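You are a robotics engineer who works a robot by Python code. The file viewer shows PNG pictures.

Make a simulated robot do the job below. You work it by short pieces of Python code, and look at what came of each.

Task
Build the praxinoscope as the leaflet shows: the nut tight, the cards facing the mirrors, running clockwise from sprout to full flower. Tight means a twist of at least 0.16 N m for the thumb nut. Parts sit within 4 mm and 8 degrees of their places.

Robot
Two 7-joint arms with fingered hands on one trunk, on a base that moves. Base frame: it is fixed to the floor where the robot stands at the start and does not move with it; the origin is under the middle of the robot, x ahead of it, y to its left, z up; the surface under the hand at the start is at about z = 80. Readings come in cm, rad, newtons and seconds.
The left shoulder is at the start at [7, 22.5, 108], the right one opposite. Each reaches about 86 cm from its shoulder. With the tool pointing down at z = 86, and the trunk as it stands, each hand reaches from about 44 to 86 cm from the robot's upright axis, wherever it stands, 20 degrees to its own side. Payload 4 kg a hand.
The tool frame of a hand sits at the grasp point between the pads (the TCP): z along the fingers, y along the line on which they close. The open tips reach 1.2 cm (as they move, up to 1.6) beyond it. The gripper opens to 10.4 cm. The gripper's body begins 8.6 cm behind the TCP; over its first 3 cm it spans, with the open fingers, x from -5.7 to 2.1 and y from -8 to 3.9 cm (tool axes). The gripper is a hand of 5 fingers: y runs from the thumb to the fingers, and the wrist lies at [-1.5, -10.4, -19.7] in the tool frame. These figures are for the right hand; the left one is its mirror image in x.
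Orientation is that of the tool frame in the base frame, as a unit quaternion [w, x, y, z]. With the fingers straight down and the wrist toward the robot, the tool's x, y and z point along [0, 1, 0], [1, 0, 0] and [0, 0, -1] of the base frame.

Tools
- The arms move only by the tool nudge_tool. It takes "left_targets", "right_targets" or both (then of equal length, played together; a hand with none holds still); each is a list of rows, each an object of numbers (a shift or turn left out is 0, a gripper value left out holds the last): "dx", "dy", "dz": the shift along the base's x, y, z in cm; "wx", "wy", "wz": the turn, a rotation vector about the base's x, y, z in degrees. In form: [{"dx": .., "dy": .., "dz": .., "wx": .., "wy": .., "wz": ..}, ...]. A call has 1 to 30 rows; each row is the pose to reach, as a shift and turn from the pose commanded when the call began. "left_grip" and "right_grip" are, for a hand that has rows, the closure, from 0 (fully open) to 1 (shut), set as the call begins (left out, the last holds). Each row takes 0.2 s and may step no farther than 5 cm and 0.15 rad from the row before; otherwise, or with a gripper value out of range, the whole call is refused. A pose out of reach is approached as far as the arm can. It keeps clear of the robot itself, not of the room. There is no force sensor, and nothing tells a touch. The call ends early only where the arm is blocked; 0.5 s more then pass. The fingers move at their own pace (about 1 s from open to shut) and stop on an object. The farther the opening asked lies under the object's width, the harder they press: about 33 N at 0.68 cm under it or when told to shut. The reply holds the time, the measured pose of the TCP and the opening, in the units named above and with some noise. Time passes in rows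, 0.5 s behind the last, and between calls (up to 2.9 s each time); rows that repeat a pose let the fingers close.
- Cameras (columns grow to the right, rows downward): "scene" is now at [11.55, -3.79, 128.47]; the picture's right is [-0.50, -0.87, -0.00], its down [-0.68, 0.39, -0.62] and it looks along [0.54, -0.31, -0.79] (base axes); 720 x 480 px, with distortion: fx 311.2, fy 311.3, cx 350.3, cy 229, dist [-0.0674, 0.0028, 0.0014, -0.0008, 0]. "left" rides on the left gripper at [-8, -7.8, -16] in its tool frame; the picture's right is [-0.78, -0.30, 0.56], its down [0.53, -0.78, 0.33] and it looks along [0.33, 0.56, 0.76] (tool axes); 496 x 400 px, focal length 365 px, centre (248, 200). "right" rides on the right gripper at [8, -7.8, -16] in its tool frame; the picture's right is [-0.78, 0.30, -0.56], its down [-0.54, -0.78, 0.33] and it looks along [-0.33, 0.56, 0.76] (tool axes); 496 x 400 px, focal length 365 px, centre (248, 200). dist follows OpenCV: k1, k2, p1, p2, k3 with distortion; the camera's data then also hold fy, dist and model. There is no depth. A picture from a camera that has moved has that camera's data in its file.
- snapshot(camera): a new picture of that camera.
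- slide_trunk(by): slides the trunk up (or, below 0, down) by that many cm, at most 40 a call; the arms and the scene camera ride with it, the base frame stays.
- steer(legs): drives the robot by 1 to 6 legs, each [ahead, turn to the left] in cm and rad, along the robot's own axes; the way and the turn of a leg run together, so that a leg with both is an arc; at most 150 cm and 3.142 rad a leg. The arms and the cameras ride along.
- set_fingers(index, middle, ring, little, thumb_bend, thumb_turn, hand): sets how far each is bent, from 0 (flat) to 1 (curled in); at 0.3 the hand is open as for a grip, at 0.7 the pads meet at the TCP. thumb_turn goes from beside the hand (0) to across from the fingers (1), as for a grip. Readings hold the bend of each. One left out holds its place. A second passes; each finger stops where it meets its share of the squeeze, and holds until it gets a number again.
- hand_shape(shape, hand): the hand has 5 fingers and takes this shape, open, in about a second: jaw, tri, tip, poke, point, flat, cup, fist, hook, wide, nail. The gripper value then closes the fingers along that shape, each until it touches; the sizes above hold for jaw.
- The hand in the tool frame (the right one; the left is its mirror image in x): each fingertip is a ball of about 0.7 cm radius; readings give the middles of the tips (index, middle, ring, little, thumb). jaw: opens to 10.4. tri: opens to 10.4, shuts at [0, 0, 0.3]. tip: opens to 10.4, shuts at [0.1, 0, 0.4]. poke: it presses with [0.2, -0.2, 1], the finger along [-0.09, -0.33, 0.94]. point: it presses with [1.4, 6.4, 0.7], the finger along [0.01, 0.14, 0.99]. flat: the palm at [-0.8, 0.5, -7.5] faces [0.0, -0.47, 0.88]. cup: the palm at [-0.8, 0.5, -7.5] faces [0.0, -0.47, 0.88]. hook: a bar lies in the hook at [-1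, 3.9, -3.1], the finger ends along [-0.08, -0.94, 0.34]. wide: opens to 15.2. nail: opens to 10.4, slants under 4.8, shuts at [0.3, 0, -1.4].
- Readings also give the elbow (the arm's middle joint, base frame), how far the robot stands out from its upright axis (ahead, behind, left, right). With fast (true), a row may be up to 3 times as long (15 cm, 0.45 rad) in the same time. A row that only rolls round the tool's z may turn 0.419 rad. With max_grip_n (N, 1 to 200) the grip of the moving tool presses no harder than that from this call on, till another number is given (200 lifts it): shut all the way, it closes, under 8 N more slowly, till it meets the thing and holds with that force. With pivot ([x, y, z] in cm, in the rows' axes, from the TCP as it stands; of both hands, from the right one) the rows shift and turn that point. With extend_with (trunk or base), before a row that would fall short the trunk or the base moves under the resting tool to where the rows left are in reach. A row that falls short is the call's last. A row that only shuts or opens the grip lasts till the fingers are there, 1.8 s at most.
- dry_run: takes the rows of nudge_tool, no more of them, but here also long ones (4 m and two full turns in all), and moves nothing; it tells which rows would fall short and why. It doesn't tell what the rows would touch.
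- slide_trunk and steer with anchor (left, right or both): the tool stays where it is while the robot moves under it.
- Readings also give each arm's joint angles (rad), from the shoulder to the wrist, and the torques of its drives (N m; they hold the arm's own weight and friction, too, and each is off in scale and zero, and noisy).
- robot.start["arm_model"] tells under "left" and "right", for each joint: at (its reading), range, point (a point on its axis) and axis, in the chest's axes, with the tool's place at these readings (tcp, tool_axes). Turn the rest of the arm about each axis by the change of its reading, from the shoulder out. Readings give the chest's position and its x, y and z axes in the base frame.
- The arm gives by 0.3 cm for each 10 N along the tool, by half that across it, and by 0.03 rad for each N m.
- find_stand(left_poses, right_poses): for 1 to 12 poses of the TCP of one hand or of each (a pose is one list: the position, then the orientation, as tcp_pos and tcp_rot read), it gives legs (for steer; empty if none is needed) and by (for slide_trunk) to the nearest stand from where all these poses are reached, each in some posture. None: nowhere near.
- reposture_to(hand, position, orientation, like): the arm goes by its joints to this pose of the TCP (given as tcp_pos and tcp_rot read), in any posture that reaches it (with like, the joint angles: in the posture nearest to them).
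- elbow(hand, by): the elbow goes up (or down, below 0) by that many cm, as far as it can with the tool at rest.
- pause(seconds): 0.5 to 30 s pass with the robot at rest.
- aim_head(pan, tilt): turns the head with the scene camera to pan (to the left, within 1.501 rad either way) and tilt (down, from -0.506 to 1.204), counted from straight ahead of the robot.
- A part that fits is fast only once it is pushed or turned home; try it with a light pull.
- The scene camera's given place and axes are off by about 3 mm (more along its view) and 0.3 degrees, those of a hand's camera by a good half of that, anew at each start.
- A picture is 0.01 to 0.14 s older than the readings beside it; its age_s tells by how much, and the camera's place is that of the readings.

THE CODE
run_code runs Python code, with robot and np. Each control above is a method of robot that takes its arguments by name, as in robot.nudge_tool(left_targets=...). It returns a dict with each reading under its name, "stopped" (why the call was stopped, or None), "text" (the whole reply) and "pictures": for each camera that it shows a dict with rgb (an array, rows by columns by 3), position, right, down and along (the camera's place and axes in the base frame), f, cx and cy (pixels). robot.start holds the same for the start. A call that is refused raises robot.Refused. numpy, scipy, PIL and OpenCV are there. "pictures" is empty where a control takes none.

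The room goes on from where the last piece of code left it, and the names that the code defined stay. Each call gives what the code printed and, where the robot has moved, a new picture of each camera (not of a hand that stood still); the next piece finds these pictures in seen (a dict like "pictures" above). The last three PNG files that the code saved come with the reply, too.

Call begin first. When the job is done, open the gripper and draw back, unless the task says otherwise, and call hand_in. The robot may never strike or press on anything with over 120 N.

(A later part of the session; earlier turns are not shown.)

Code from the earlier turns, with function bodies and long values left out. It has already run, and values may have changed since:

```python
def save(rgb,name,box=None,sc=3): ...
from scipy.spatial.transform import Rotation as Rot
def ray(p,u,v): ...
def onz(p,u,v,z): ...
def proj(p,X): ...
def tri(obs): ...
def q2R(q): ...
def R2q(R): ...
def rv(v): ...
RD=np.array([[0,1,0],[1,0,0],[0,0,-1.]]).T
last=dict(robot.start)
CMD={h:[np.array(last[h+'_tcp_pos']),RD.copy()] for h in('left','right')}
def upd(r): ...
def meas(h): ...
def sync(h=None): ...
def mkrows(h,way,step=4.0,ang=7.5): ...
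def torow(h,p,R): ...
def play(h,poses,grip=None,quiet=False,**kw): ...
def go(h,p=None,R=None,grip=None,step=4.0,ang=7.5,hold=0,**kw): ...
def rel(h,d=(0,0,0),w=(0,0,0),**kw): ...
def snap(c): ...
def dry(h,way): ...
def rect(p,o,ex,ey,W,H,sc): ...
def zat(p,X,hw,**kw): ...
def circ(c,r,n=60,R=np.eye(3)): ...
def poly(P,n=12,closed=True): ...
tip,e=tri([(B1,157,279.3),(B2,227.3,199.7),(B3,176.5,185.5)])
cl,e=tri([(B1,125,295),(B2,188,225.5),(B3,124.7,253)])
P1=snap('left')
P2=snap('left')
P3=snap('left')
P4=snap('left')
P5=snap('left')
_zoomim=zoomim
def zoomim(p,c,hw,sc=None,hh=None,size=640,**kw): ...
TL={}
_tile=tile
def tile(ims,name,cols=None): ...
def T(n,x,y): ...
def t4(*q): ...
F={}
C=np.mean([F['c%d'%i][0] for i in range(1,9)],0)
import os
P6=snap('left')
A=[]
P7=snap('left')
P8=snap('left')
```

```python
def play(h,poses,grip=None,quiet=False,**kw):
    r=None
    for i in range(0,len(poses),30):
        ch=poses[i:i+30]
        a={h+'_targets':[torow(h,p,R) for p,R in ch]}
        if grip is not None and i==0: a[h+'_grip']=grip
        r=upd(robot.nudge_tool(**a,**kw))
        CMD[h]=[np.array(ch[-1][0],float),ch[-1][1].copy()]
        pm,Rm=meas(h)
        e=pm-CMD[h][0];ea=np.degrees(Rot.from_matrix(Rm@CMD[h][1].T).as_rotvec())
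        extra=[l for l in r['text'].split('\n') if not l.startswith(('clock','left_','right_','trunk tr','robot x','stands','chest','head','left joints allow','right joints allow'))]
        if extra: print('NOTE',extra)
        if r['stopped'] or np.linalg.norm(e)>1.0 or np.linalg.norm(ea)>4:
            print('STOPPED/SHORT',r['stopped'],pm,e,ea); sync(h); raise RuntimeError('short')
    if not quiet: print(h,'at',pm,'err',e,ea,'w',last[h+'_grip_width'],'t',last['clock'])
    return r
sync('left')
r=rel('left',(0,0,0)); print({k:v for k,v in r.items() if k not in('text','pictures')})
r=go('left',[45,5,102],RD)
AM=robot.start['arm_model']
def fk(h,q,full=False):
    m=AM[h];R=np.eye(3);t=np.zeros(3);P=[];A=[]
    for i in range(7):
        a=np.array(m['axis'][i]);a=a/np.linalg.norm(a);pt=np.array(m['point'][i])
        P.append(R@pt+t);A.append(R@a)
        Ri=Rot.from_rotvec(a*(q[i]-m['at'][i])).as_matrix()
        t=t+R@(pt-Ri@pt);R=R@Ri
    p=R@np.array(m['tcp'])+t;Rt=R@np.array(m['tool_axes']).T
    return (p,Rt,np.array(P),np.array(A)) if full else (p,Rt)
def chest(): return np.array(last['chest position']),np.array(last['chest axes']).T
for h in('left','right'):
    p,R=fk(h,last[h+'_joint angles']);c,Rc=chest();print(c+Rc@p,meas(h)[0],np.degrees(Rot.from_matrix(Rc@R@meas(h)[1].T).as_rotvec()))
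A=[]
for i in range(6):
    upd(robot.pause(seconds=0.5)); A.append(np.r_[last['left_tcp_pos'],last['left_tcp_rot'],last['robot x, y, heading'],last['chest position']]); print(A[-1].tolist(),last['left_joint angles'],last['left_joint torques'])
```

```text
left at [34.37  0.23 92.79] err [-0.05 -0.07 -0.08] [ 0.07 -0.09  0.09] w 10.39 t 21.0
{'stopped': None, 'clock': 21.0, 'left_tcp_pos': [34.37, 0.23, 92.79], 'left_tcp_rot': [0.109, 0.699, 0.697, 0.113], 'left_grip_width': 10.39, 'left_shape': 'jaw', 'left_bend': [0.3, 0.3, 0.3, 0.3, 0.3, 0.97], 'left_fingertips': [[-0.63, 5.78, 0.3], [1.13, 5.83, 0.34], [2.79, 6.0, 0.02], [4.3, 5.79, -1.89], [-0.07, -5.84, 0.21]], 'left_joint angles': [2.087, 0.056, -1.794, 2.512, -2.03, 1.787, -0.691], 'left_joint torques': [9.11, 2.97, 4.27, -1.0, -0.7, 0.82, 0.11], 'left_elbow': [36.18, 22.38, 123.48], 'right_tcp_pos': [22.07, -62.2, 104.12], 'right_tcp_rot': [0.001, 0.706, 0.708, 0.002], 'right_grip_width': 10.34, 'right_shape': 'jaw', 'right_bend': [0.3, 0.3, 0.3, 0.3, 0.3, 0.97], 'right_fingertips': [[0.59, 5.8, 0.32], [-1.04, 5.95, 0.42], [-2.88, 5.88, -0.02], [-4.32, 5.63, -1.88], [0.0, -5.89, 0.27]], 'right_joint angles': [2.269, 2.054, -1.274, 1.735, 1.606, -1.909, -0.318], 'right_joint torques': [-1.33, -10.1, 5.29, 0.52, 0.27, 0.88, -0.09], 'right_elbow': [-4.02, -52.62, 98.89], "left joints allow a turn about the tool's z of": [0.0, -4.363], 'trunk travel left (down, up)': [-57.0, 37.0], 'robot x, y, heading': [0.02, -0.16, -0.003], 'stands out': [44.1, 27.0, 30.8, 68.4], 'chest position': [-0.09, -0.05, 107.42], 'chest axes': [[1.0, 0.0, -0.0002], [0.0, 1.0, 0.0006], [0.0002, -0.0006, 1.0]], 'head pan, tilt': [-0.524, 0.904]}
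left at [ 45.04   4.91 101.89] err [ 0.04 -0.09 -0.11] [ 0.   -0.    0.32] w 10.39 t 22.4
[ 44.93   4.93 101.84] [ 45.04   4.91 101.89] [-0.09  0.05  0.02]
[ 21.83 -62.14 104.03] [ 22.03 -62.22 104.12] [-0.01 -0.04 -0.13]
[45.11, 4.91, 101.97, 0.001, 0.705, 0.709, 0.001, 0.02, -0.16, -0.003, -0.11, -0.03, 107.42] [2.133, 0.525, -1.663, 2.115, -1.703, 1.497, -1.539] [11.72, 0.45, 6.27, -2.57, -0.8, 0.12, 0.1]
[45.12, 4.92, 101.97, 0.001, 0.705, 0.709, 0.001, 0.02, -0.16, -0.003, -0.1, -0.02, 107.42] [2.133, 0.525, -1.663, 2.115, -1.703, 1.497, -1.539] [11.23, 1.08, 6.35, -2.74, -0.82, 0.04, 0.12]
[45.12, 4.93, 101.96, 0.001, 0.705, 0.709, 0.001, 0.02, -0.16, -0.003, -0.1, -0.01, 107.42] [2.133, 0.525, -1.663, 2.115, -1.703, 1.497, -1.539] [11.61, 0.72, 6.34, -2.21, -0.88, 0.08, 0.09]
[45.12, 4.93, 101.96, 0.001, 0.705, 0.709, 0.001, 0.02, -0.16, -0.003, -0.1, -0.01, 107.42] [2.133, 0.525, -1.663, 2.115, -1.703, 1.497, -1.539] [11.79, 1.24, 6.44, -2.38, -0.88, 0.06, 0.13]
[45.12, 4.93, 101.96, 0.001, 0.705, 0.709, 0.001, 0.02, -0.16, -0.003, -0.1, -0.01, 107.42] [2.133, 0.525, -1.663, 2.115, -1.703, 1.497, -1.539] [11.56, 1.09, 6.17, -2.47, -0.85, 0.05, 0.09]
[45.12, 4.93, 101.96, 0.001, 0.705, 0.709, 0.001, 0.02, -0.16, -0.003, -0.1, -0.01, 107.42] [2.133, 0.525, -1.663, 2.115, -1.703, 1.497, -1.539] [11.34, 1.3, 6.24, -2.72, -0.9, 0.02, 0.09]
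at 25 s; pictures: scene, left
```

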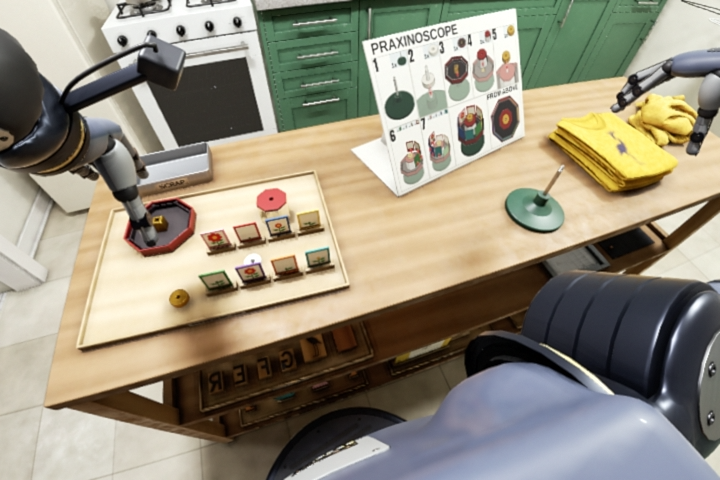

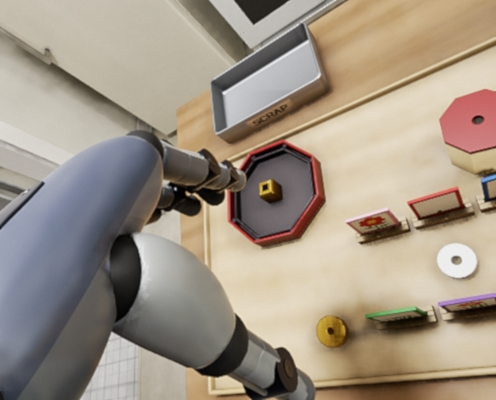

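```python
P9=seen['left']
ims=[]
for shp in ('tip','tri','nail'):
    r=upd(robot.hand_shape(shape=shp,hand='left')); print(shp,'open',r['left_grip_width'],r['left_fingertips'],r['left_bend'])
    for g in (0.55,0.7,0.85,0.97):
        r=rel('left',grip=g,quiet=True); print('  ',g,r['left_grip_width'],r['left_fingertips'],r['left_bend'])
        if g in(0.7,0.97): ims.append(zoomim(snap('left'),(248,230),150,size=600))
tile(ims,'a.png',cols=2)
```

```text
tip open 9.79 [[0.04, 5.81, 0.21], [0.92, -0.34, -4.48], [2.52, -0.87, -5.02], [3.66, -1.01, -5.59], [-0.07, -5.84, 0.21]] [0.31, 0.92, 0.92, 0.93, 0.3, 0.97]
   0.55 4.59 [[-0.05, 3.0, 0.41], [0.84, -0.38, -4.66], [2.48, -0.73, -5.63], [3.7, -0.81, -6.05], [0.05, -3.08, 0.3]] [0.52, 0.93, 0.95, 0.96, 0.52, 1.0]
   0.7 2.99 [[0.02, 2.3, 0.39], [0.84, -0.38, -4.66], [2.48, -0.73, -5.63], [3.62, -0.8, -6.2], [-0.03, -2.39, 0.33]] [0.57, 0.93, 0.95, 0.96, 0.59, 1.0]
   0.85 1.72 [[-0.06, 1.48, 0.37], [0.84, -0.38, -4.66], [2.54, -0.68, -5.47], [3.67, -0.81, -6.23], [-0.03, -1.5, 0.18]] [0.64, 0.93, 0.95, 0.96, 0.63, 1.0]
   0.97 0.21 [[-0.09, 0.58, 0.41], [0.89, -0.41, -4.73], [2.42, -0.73, -5.72], [3.65, -0.8, -6.32], [-0.04, -0.7, 0.21]] [0.7, 0.94, 0.96, 0.97, 0.72, 1.0]
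tri open 9.51 [[-0.64, 5.65, 0.38], [0.85, 5.39, 0.38], [2.54, -0.7, -5.54], [3.74, -0.8, -6.24], [-0.02, -5.85, 0.19]] [0.32, 0.34, 0.95, 0.96, 0.34, 0.98]
   0.55 4.53 [[-0.75, 3.0, 0.36], [0.88, 2.97, 0.26], [2.54, -0.7, -5.54], [3.58, -0.79, -6.2], [-0.03, -2.98, 0.29]] [0.52, 0.52, 0.95, 0.96, 0.55, 1.0]
   0.7 2.89 [[-0.91, 2.15, 0.38], [0.93, 2.25, 0.34], [2.54, -0.7, -5.54], [3.58, -0.89, -6.1], [-0.03, -2.17, 0.34]] [0.58, 0.58, 0.95, 0.96, 0.59, 1.0]
   0.85 1.57 [[-0.85, 1.46, 0.4], [0.87, 1.41, 0.37], [2.54, -0.7, -5.54], [3.57, -0.85, -6.21], [0.01, -1.49, 0.25]] [0.64, 0.64, 0.95, 0.96, 0.64, 1.0]
   0.97 0.36 [[-0.91, 0.91, 0.39], [0.89, 0.77, 0.31], [2.54, -0.7, -5.54], [3.65, -0.77, -6.23], [0.06, -0.82, 0.29]] [0.68, 0.7, 0.95, 0.97, 0.69, 1.0]
nail open 9.87 [[-0.13, 5.85, 0.32], [0.86, -0.35, -4.59], [2.54, -0.7, -5.54], [3.65, -0.77, -6.23], [-0.05, -5.8, 0.32]] [0.3, 0.92, 0.95, 0.96, 0.33, 0.97]
   0.55 4.3 [[-0.19, 2.92, -1.37], [0.93, -0.38, -4.76], [2.45, -0.67, -5.6], [3.61, -0.88, -6.28], [-0.14, -2.82, -1.44]] [0.63, 0.93, 0.95, 0.96, 0.4, 1.0]
   0.7 2.94 [[-0.21, 1.92, -1.48], [0.93, -0.38, -4.76], [2.45, -0.67, -5.6], [3.61, -0.88, -6.28], [-0.24, -2.36, -1.5]] [0.71, 0.93, 0.96, 0.97, 0.5, 1.0]
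   0.85 1.28 [[-0.35, 0.99, -1.47], [0.81, -0.41, -4.88], [2.49, -0.68, -5.75], [3.52, -0.78, -6.26], [-0.34, -1.18, -1.7]] [0.75, 0.94, 0.96, 0.97, 0.5, 1.0]
   0.97 0.22 [[-0.4, 0.78, -1.47], [0.91, -0.42, -4.7], [2.49, -0.69, -5.65], [3.55, -0.75, -6.21], [-0.26, -0.86, -1.46]] [0.75, 0.93, 0.95, 0.96, 0.5, 1.0]
at 44 s; pictures: scene, left, a.png
```

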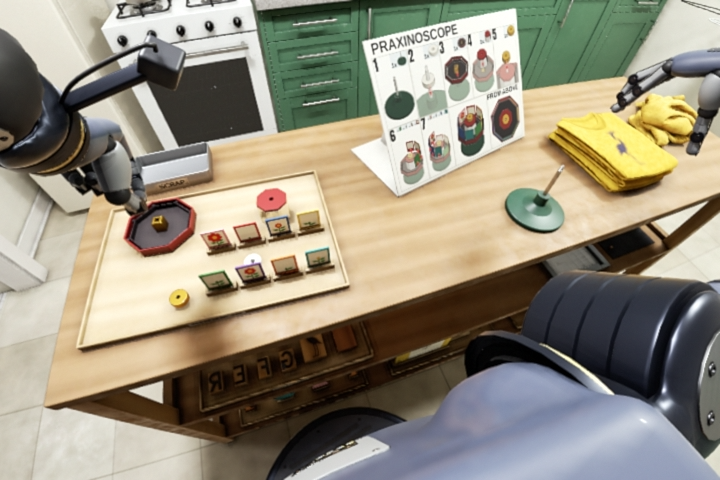

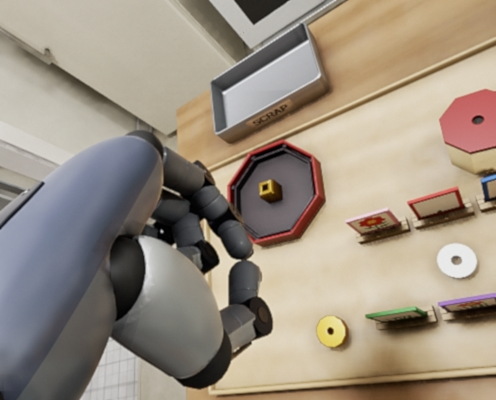

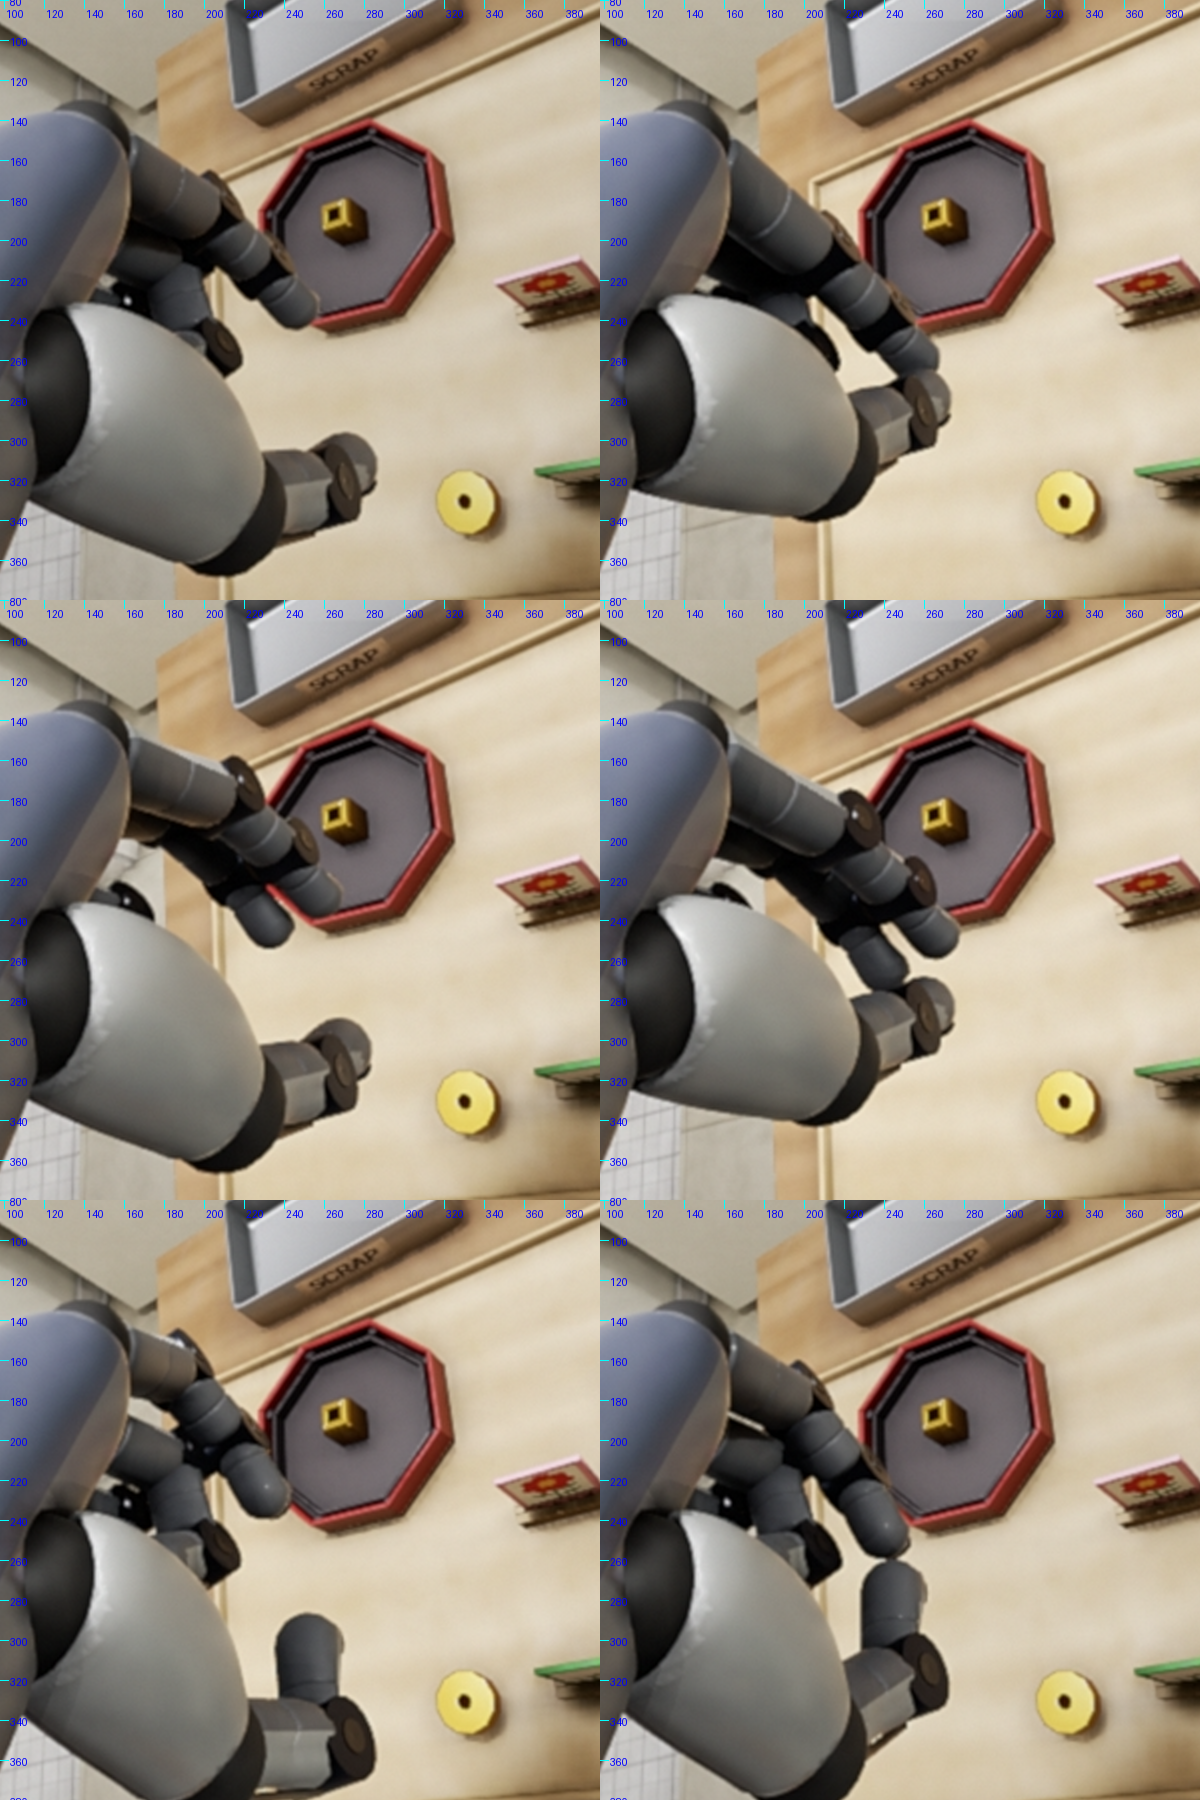

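```python
upd(robot.hand_shape(shape='tri',hand='left'))
tile([zat(p,[45.9,-3.6,81.5],30,size=450) for p in (P1,P6,P7,P9)]+[zat(p,[44.8,9.5,81.8],30,size=450) for p in (P1,P2,P8,P9)],'a.png',cols=4)
tile([zat(p,[54.2,-11.3,84],60,size=600) for p in (P1,P6,P7)],'b.png',cols=3)
```

```text
at 45 s; pictures: scene, left, a.png, b.png
```

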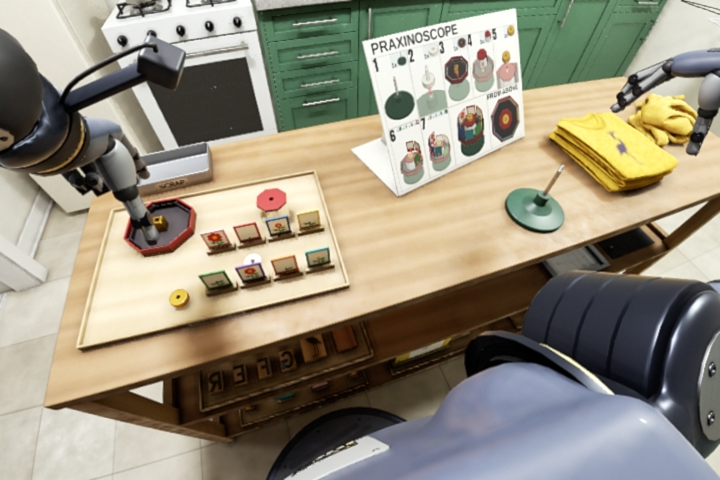

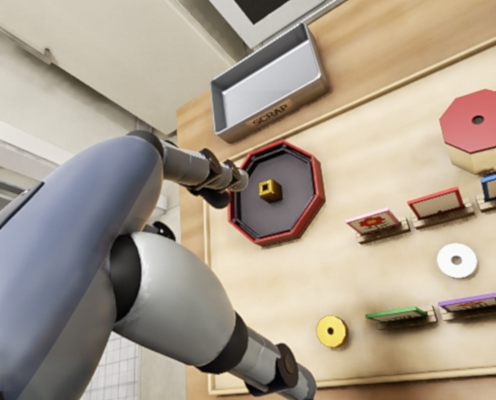

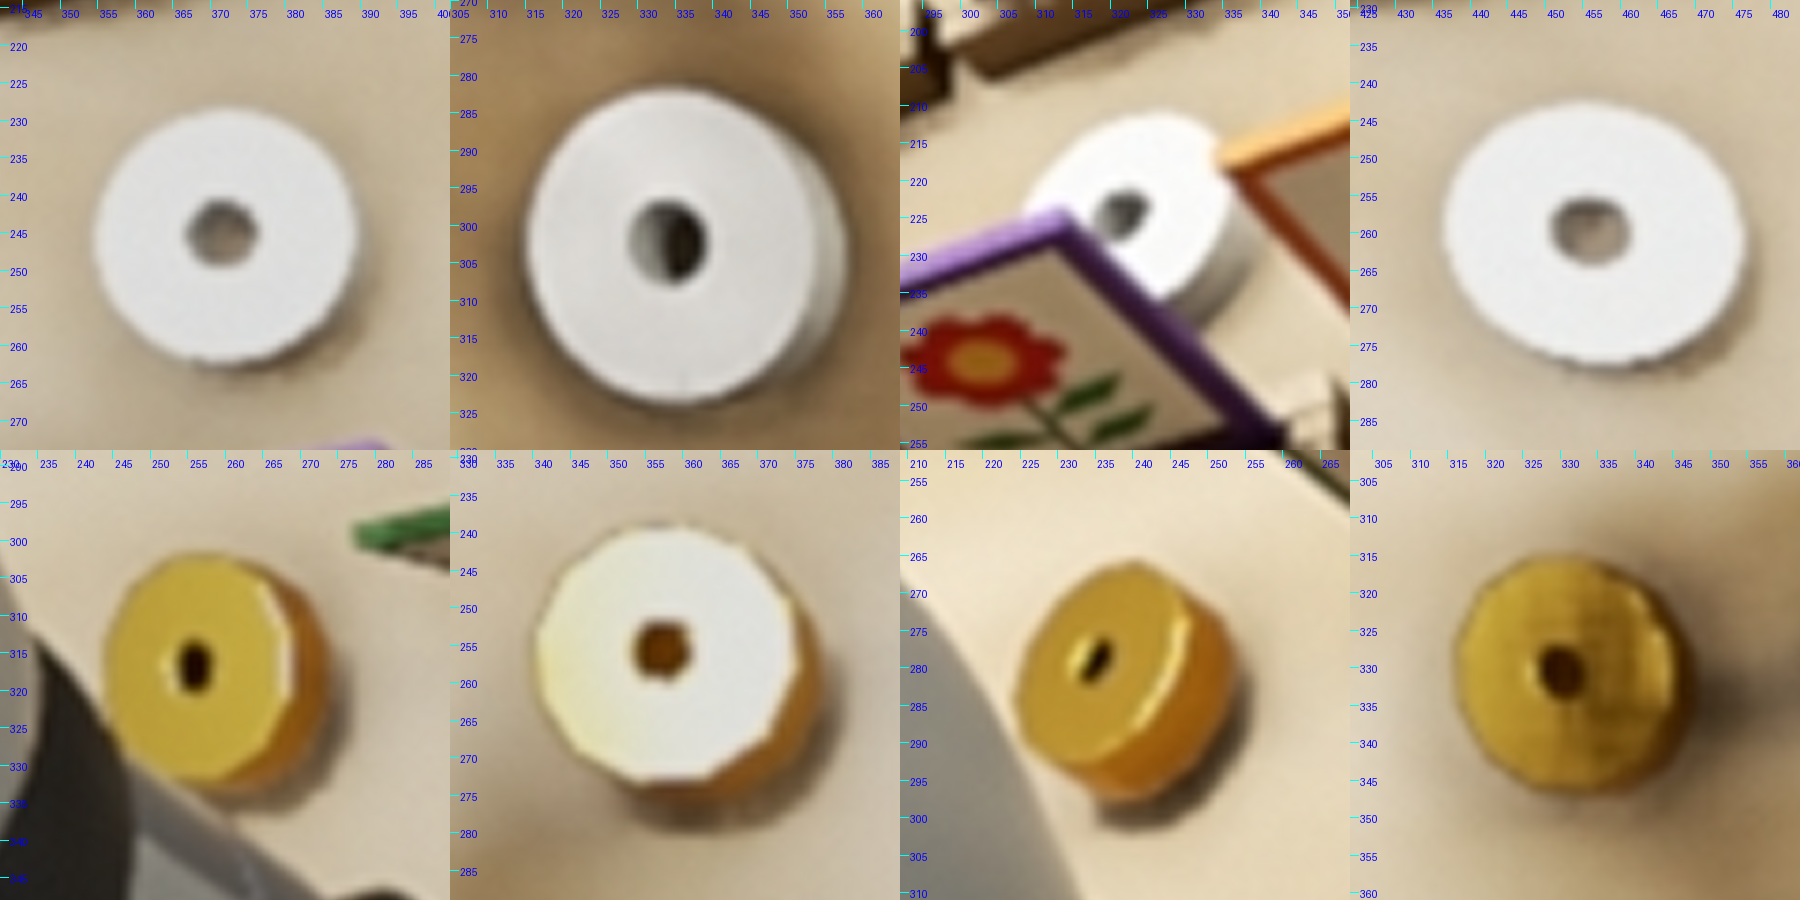

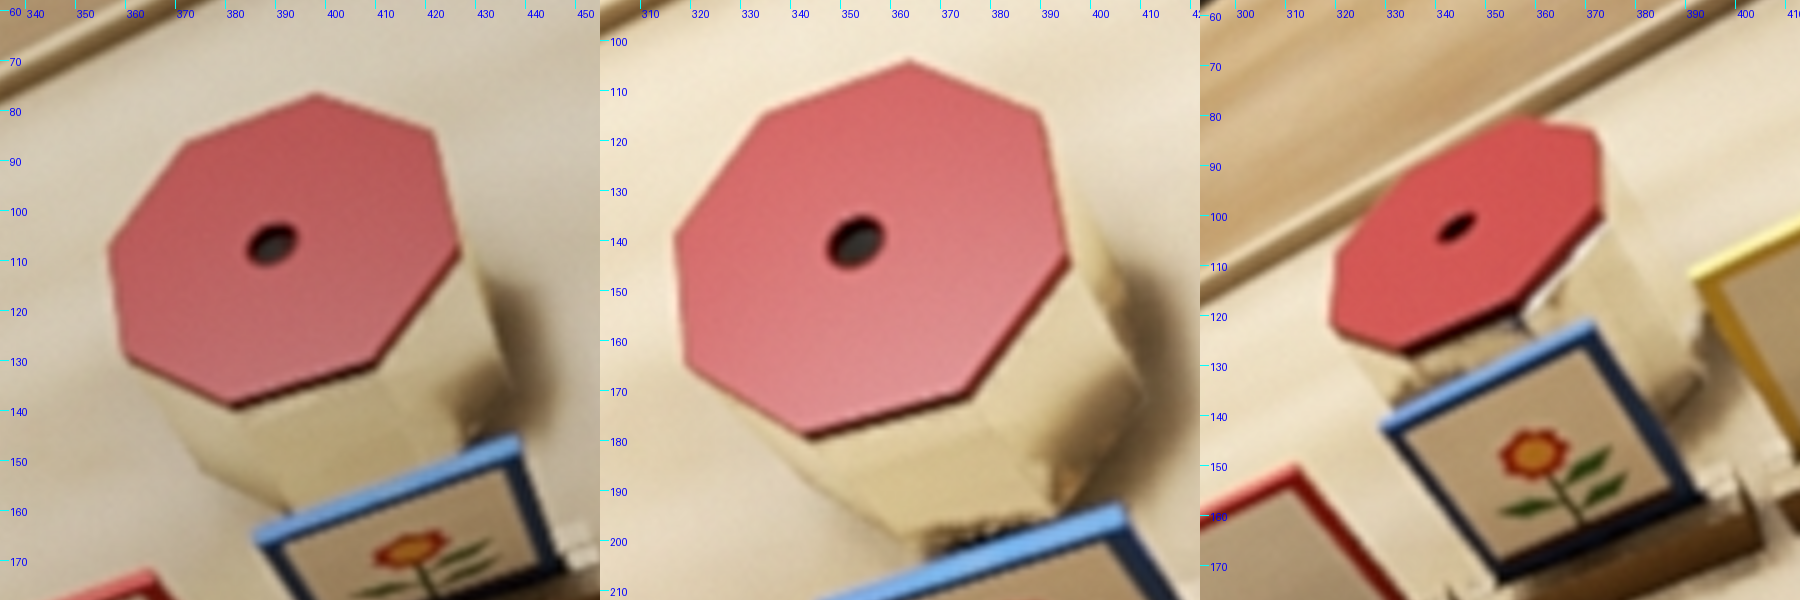

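```python
def tt(n,*q): return tri([T(n,*xy) for xy in q])
W,e=tt('a',(222,234),(668,242),(1121,215),(1591,232));print('washer',W,e)
N,e=tt('a',(189,666),(661,652),(1091,660),(1559,673));print('nut',N,e)
Pm,e=tt('b',(272,245),(856,242),(1456,227));print('prism',Pm,e)
def rad(n,c,q):
    X=onz(*T(n,*q),c[2]);d=X-c;return round(np.hypot(*d[:2]),2),round(np.degrees(np.arctan2(d[1],d[0])),1)
print('w',[rad('a',W,q) for q in((526,245),(815,245),(668,87),(675,403),(629,242),(708,242),(668,200),(672,285))])
print('n',[rad('a',N,q) for q in((533,655),(800,655),(660,522),(670,786),(632,652),(692,652))])
print('p',[rad('b',Pm,q) for q in((909,59),(1041,114),(1069,256),(966,393),(806,431),(685,365),(674,237),(764,115),(826,245),(885,235))])
# card corners from the wide pictures
def o6(x,y):return (P6,204+x/3.2,y/3.2)
def o7(x,y):return (P7,204+x/3.2,y/3.2)
def o8(x,y):return (P8,204+x/3.2,y/3.2)
def o1(x,y):return (P1,x/2.5-.3,y/2.5-.3)
for n,o in dict(blueL=[o6(452,686),o7(402,456),o8(496,380),o1(966,415)],blueR=[o6(645,622),o7(536,390),o8(645,305),o1(1099,369)],
  redL=[o6(222,759),o7(235,537),o8(318,472),o1(806,472)],redR=[o6(380,710),o7(347,482),o8(441,410),o1(915,435)],
  orL=[o6(552,1128),o7(418,692),o8(539,617),o1(1046,675)],orR=[o6(801,1100),o7(586,635),o8(726,547),o1(1203,641)],
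  blueBL=[o6(524,748),o7(479,555),o8(571,488)],holderBL=[o6(512,789),o7(476,598),o8(572,534)],holderBR=[o6(739,729),o7(645,534),o8(751,459)],holderTR=[o6(732,706),o7(638,507),o8(743,432)],
  traycorner=[o6(812,68),o7(752,123),o8(838,48)]).items(): print(n,*tri(o))
L=[circ(W,1.5),circ(W-[0,0,.8],1.5),circ(N,1.4),circ(N-[0,0,1.2],1.4)]
tile([zat(p,W,30,size=450,lines=L) for p in (P1,P6,P7,P9)]+[zat(p,N,30,size=450,lines=L) for p in (P1,P2,P8,P9)],'a.png',cols=4)
```

```text
washer [45.66 -3.64 81.95] [0.06, 0.06, 0.1, 0.03]
nut [44.8   9.49 82.47] [0.09, 0.13, 0.1, 0.03]
prism [ 54.19 -11.32  85.95] [0.06, 0.03, 0.09]
w [(np.float64(1.61), np.float64(66.1)), (np.float64(1.44), np.float64(-117.4)), (np.float64(1.53), np.float64(-24.4)), (np.float64(1.55), np.float64(153.7)), (np.float64(0.48), np.float64(66.4)), (np.float64(0.36), np.float64(-118.2)), (np.float64(0.4), np.float64(-17.9)), (np.float64(0.43), np.float64(150.8))]
n [(np.float64(1.41), np.float64(57.6)), (np.float64(1.58), np.float64(-116.5)), (np.float64(1.59), np.float64(-29.8)), (np.float64(1.38), np.float64(159.1)), (np.float64(0.29), np.float64(37.7)), (np.float64(0.42), np.float64(-104.1))]
p [(np.float64(3.0), np.float64(-42.7)), (np.float64(2.98), np.float64(-89.4)), (np.float64(3.05), np.float64(-135.3)), (np.float64(3.1), np.float64(-178.9)), (np.float64(3.01), np.float64(137.6)), (np.float64(3.07), np.float64(91.8)), (np.float64(3.03), np.float64(47.8)), (np.float64(2.97), np.float64(2.2)), (np.float64(0.48), np.float64(57.2)), (np.float64(0.4), np.float64(-117.5))]
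blueL [49.14 -8.35 86.57] [0.09, 0.12, 0.02, 0.03]
blueR [ 48.12 -12.16  86.58] [0.08, 0.08, 0.03, 0.06]
redL [50.6  -2.95 86.54] [0.11, 0.1, 0.07, 0.0]
redR [49.52 -6.73 86.58] [0.05, 0.1, 0.07, 0.06]
orL [40.83 -6.19 86.72] [0.13, 0.15, 0.09, 0.03]
orR [39.8  -9.95 86.66] [0.07, 0.11, 0.06, 0.07]
blueBL [48.96 -8.4  82.14] [0.09, 0.11, 0.05]
holderBL [48.61 -7.61 81.03] [0.2, 0.12, 0.15]
holderBR [ 47.3  -12.51  80.96] [0.04, 0.05, 0.03]
holderTR [ 47.58 -12.69  81.7 ] [0.09, 0.09, 0.04]
traycorner [ 61.94 -23.4   80.67] [0.09, 0.05, 0.1]
at 45 s; pictures: a.png
```

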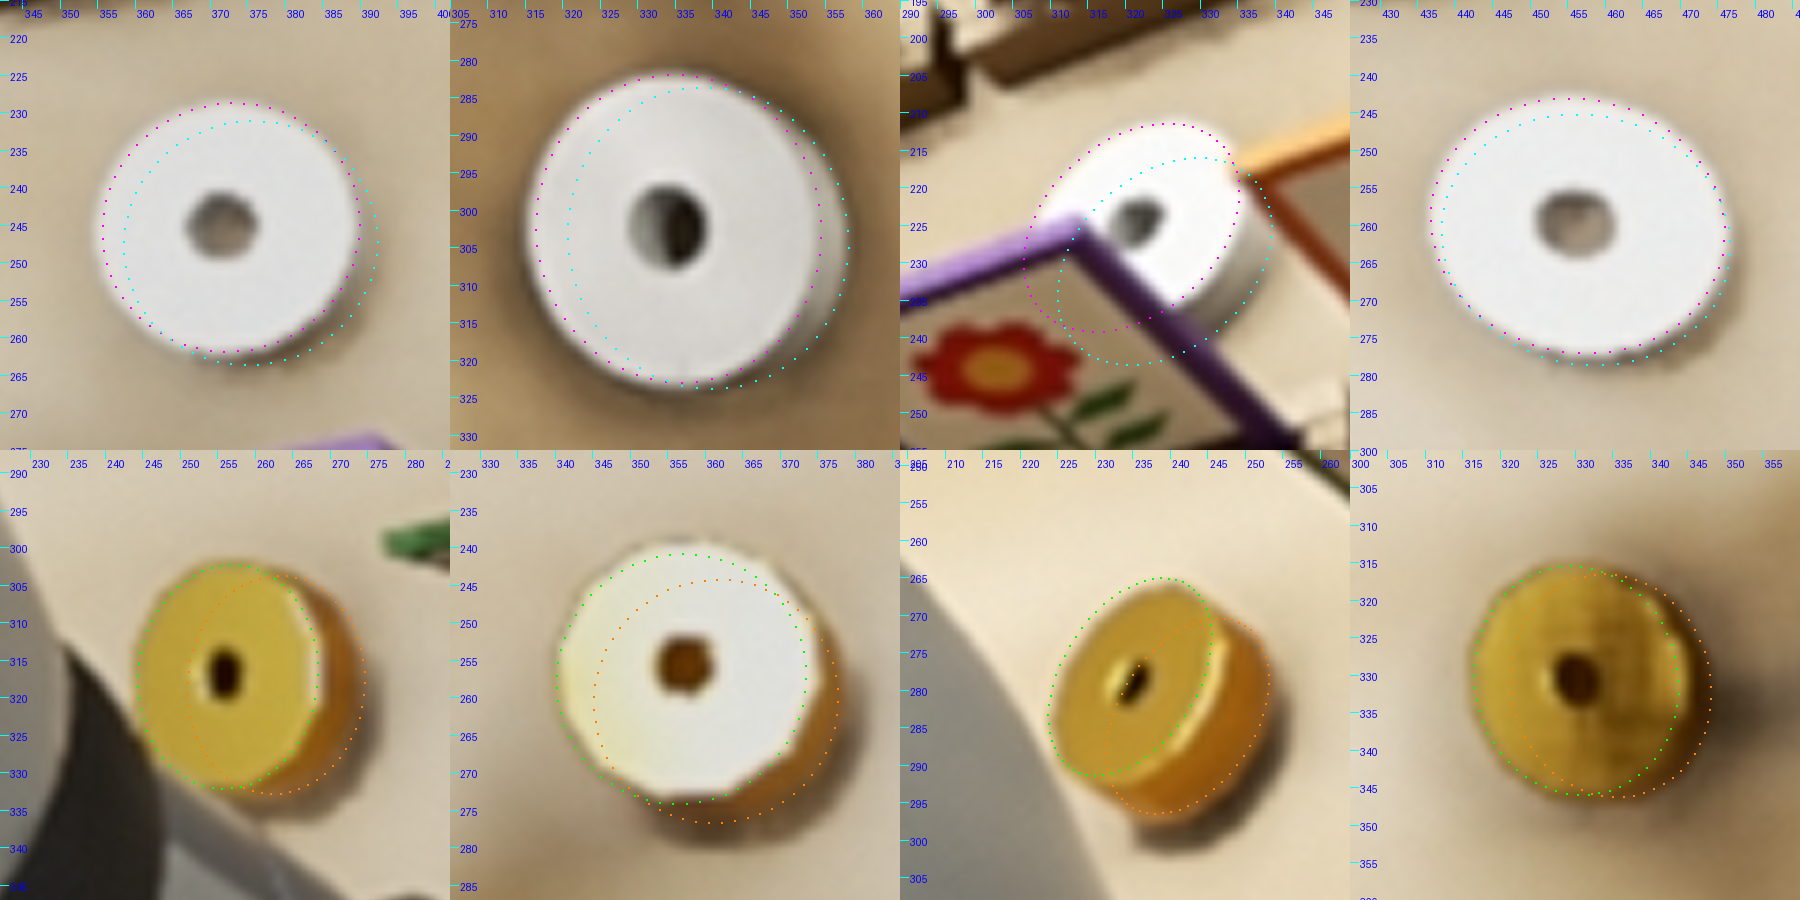

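```python
print(dry('right',[([35,-50,112],RD),([45,-30,112],RD)])['text'])
go('right',[30,-55,114],RD); go('right',[42,-30,116],RD)
go('left',[46,18,114],RD)
r=upd(robot.aim_head(pan=-1.5,tilt=0.8)); p=snap('scene'); save(p['rgb'],'a.png',None,1.5)
r=upd(robot.aim_head(pan=1.5,tilt=0.8)); p=snap('scene'); save(p['rgb'],'b.png',None,1.5)
r=upd(robot.aim_head(pan=-0.2,tilt=0.9))
print(r['text'])
```

```text
every row is in reach
right fingertips at the last pose, as now bent (base frame): [[50.7, -29.3, 111.7], [50.8, -31.0, 111.6], [50.8, -32.7, 112.0], [50.6, -34.2, 113.9], [39.0, -29.9, 111.8]]
right at [ 30.   -54.82 114.01] err [0.   0.18 0.01] [ 0.08 -0.24  0.16] w 10.34 t 46.8
right at [ 42.02 -30.18 116.07] err [ 0.02 -0.18  0.07] [ 0.08 -0.24  0.16] w 10.34 t 48.8
left at [ 46.03  17.68 114.11] err [ 0.03 -0.32  0.11] [-0.08 -0.08  0.24] w 10.37 t 50.3
clock: 57.0
left_tcp_pos: [46.12, 17.62, 114.1]
left_tcp_rot: [0.001, 0.706, 0.709, 0.001]
left_grip_width: 10.37
left_shape: tri
left_bend: [0.3, 0.3, 0.95, 0.96, 0.3, 0.97]
left_fingertips: [[-0.89, 5.83, 0.39], [0.9, 6.03, 0.33], [2.49, -0.69, -5.65], [3.55, -0.75, -6.21], [0.05, -5.94, 0.17]]
left_joint angles: [2.267, 0.859, -1.532, 1.984, -1.513, 1.63, -2.009]
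left_joint torques: [9.8, -2.13, 5.89, -3.26, -0.72, -0.2, 0.09]
left_elbow: [24.7, 46.09, 123.39]
right_tcp_pos: [41.91, -30.1, 116.17]
right_tcp_rot: [0.001, 0.706, 0.708, 0.002]
right_grip_width: 10.34
right_shape: jaw
right_bend: [0.3, 0.3, 0.3, 0.3, 0.3, 0.97]
right_fingertips: [[0.59, 5.8, 0.32], [-1.04, 5.95, 0.42], [-2.88, 5.88, -0.02], [-4.32, 5.63, -1.88], [0.0, -5.89, 0.27]]
right_joint angles: [1.936, 1.145, -0.995, 2.004, 1.599, -1.906, 0.829]
right_joint torques: [8.72, -3.28, 4.83, -2.93, -0.57, 0.65, -0.08]
right_elbow: [20.59, -52.16, 114.54]
trunk travel left (down, up): [-57.8, 36.2]
robot x, y, heading: [0.02, -0.16, -0.003]
stands out: [53.7, 27.0, 52.7, 59.5]
chest position: [0.03, -0.01, 108.43]
chest axes: [[1.0, 0.0, -0.0001], [0.0, 1.0, 0.0], [0.0001, 0.0, 1.0]]
head pan, tilt: [-0.199, 0.901]
at 57 s; pictures: scene, right, left, a.png, b.png
```

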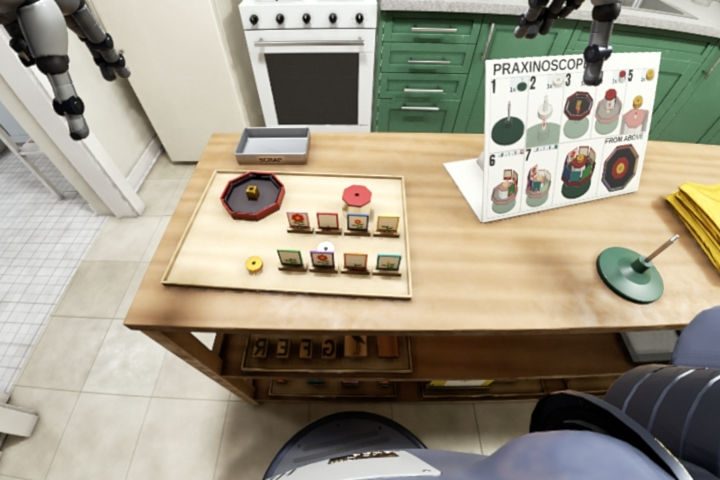

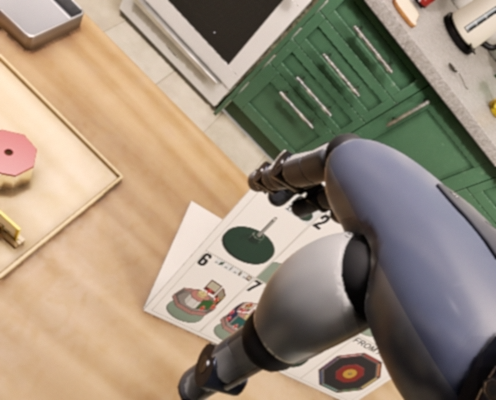

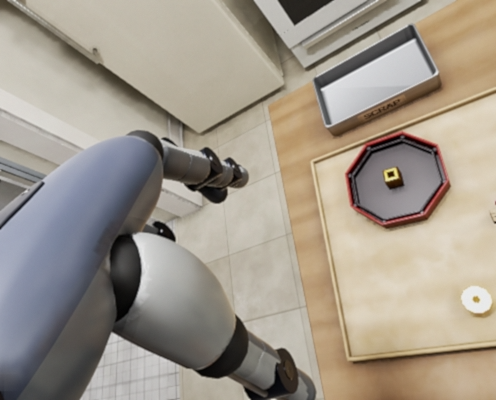

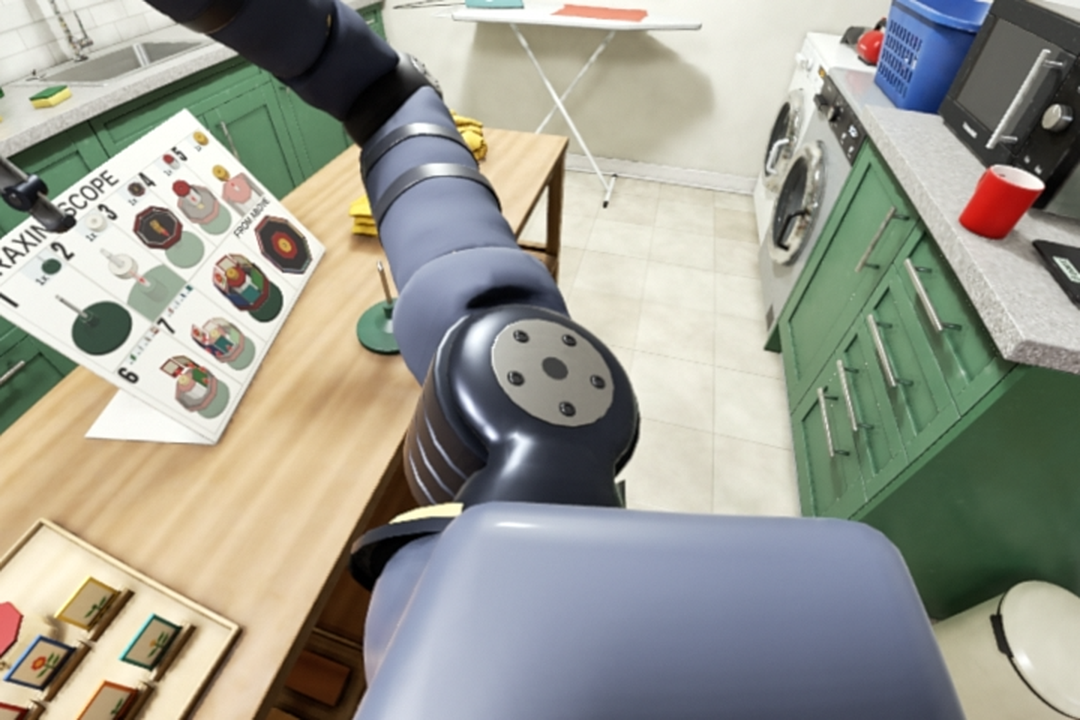

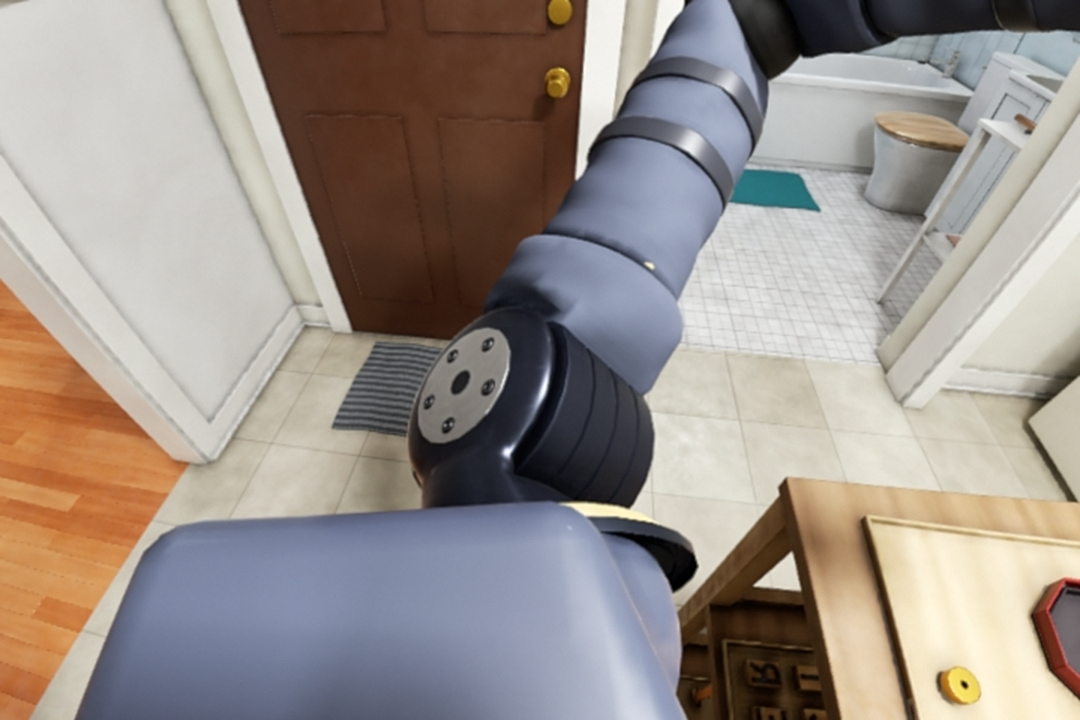

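```python
upd(robot.aim_head(pan=-1.5,tilt=0.8)); SR=snap('scene')
for n,(u,v),z in [('counter corner',(1005,358),91),('counter far',(830,68),91),('cab foot far',(765,350),0),('cab foot',(805,515),10),('bin',(995,625),40),('bin',(995,625),30),('bin',(935,625),0),('tableend',(568,138),80),('tableedge',(290,660),80),('side foot',(935,620),0)]:
    print(n,onz(SR,u/1.5,v/1.5,z))
upd(robot.aim_head(pan=-0.2,tilt=0.9)); S1=snap('scene')
print([onz(S1,*q,80) for q in((124,322),(400,331),(660,327))])
```

```text
counter corner [-50.43 -47.56  91.  ]
counter far [ -79.84 -175.21   91.  ]
cab foot far [ -78.95 -137.5     0.  ]
cab foot [-66.26 -65.36  10.  ]
bin [-78.43 -30.49  40.  ]
bin [-87.79 -32.99  30.  ]
bin [-98.42 -40.7    0.  ]
tableend [   3.16 -133.95   80.  ]
tableedge [ 27.78 -14.25  80.  ]
side foot [-99.   -41.92   0.  ]
[array([38.39, 31.9 , 80.  ]), array([ 28.28, -12.86,  80.  ]), array([ 18.69, -57.19,  80.  ])]
at 61 s; pictures: scene
```

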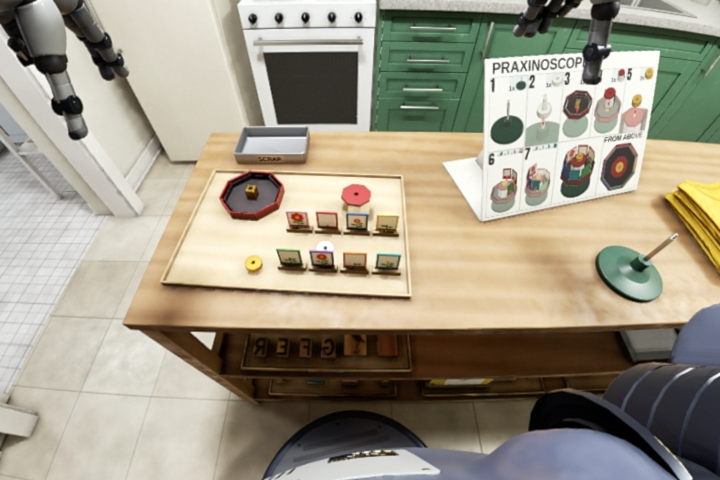

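```python
r=upd(robot.slide_trunk(by=10)); print(r['stopped'],r['chest position'],r['left_tcp_pos'],r['right_tcp_pos'])
r=upd(robot.steer(legs=[[-6,0],[0,np.radians(76.6)]])); print(r['stopped'],r['robot x, y, heading'],r['clock'])
x,y,th=r['robot x, y, heading']
d=np.array([-13,-29.3])-[x,y]; print(d@[np.cos(th),np.sin(th)],d@[-np.sin(th),np.cos(th)])
```

```text
None [0.05, 0.06, 118.32] [46.1, 17.56, 124.07] [42.0, -30.12, 126.06]
None [-5.98, -0.03, 1.322] 66.9
-30.097349888431825 -0.4035216144306204
at 67 s; pictures: scene, right, left
```

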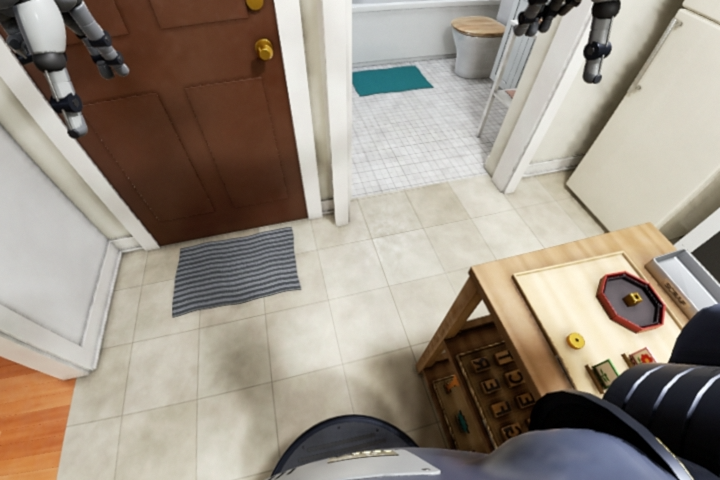

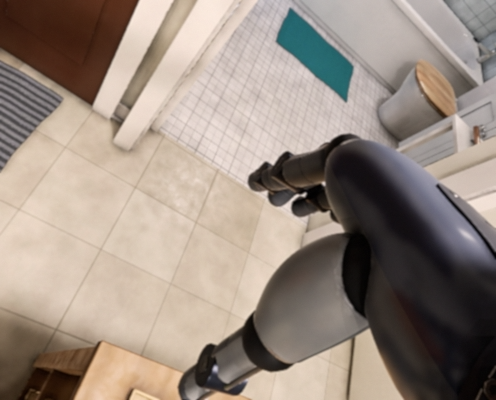

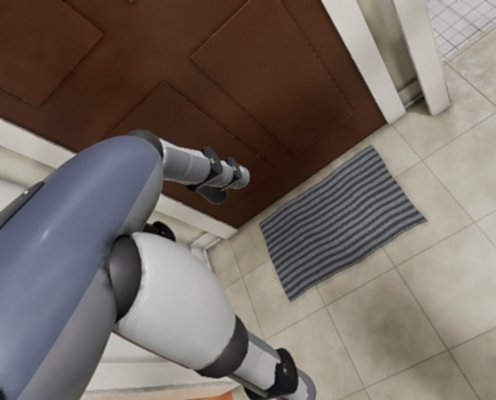

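```python
r=upd(robot.steer(legs=[[-30,0]])); print(r['stopped'],r['robot x, y, heading'],r['clock'])
if not r['stopped']:
    r=upd(robot.steer(legs=[[0,np.radians(-14)-r['robot x, y, heading'][2]]])); print(r['stopped'],r['robot x, y, heading'],r['clock'])
upd(robot.aim_head(pan=0.1,tilt=0.9)); S2=snap('scene'); sync()
print(last['text'])
tile([zat(S2,[29.2,-58.35,86],40,pts=[tip,cl]),zat(S2,W,70,pts=[W,N,Pm])],'a.png')
```

```text
None [-13.31, -28.96, 1.321] 69.3
None [-13.39, -29.34, -0.241] 73.7
taken
at 75 s; pictures: scene, right, left, a.png
```

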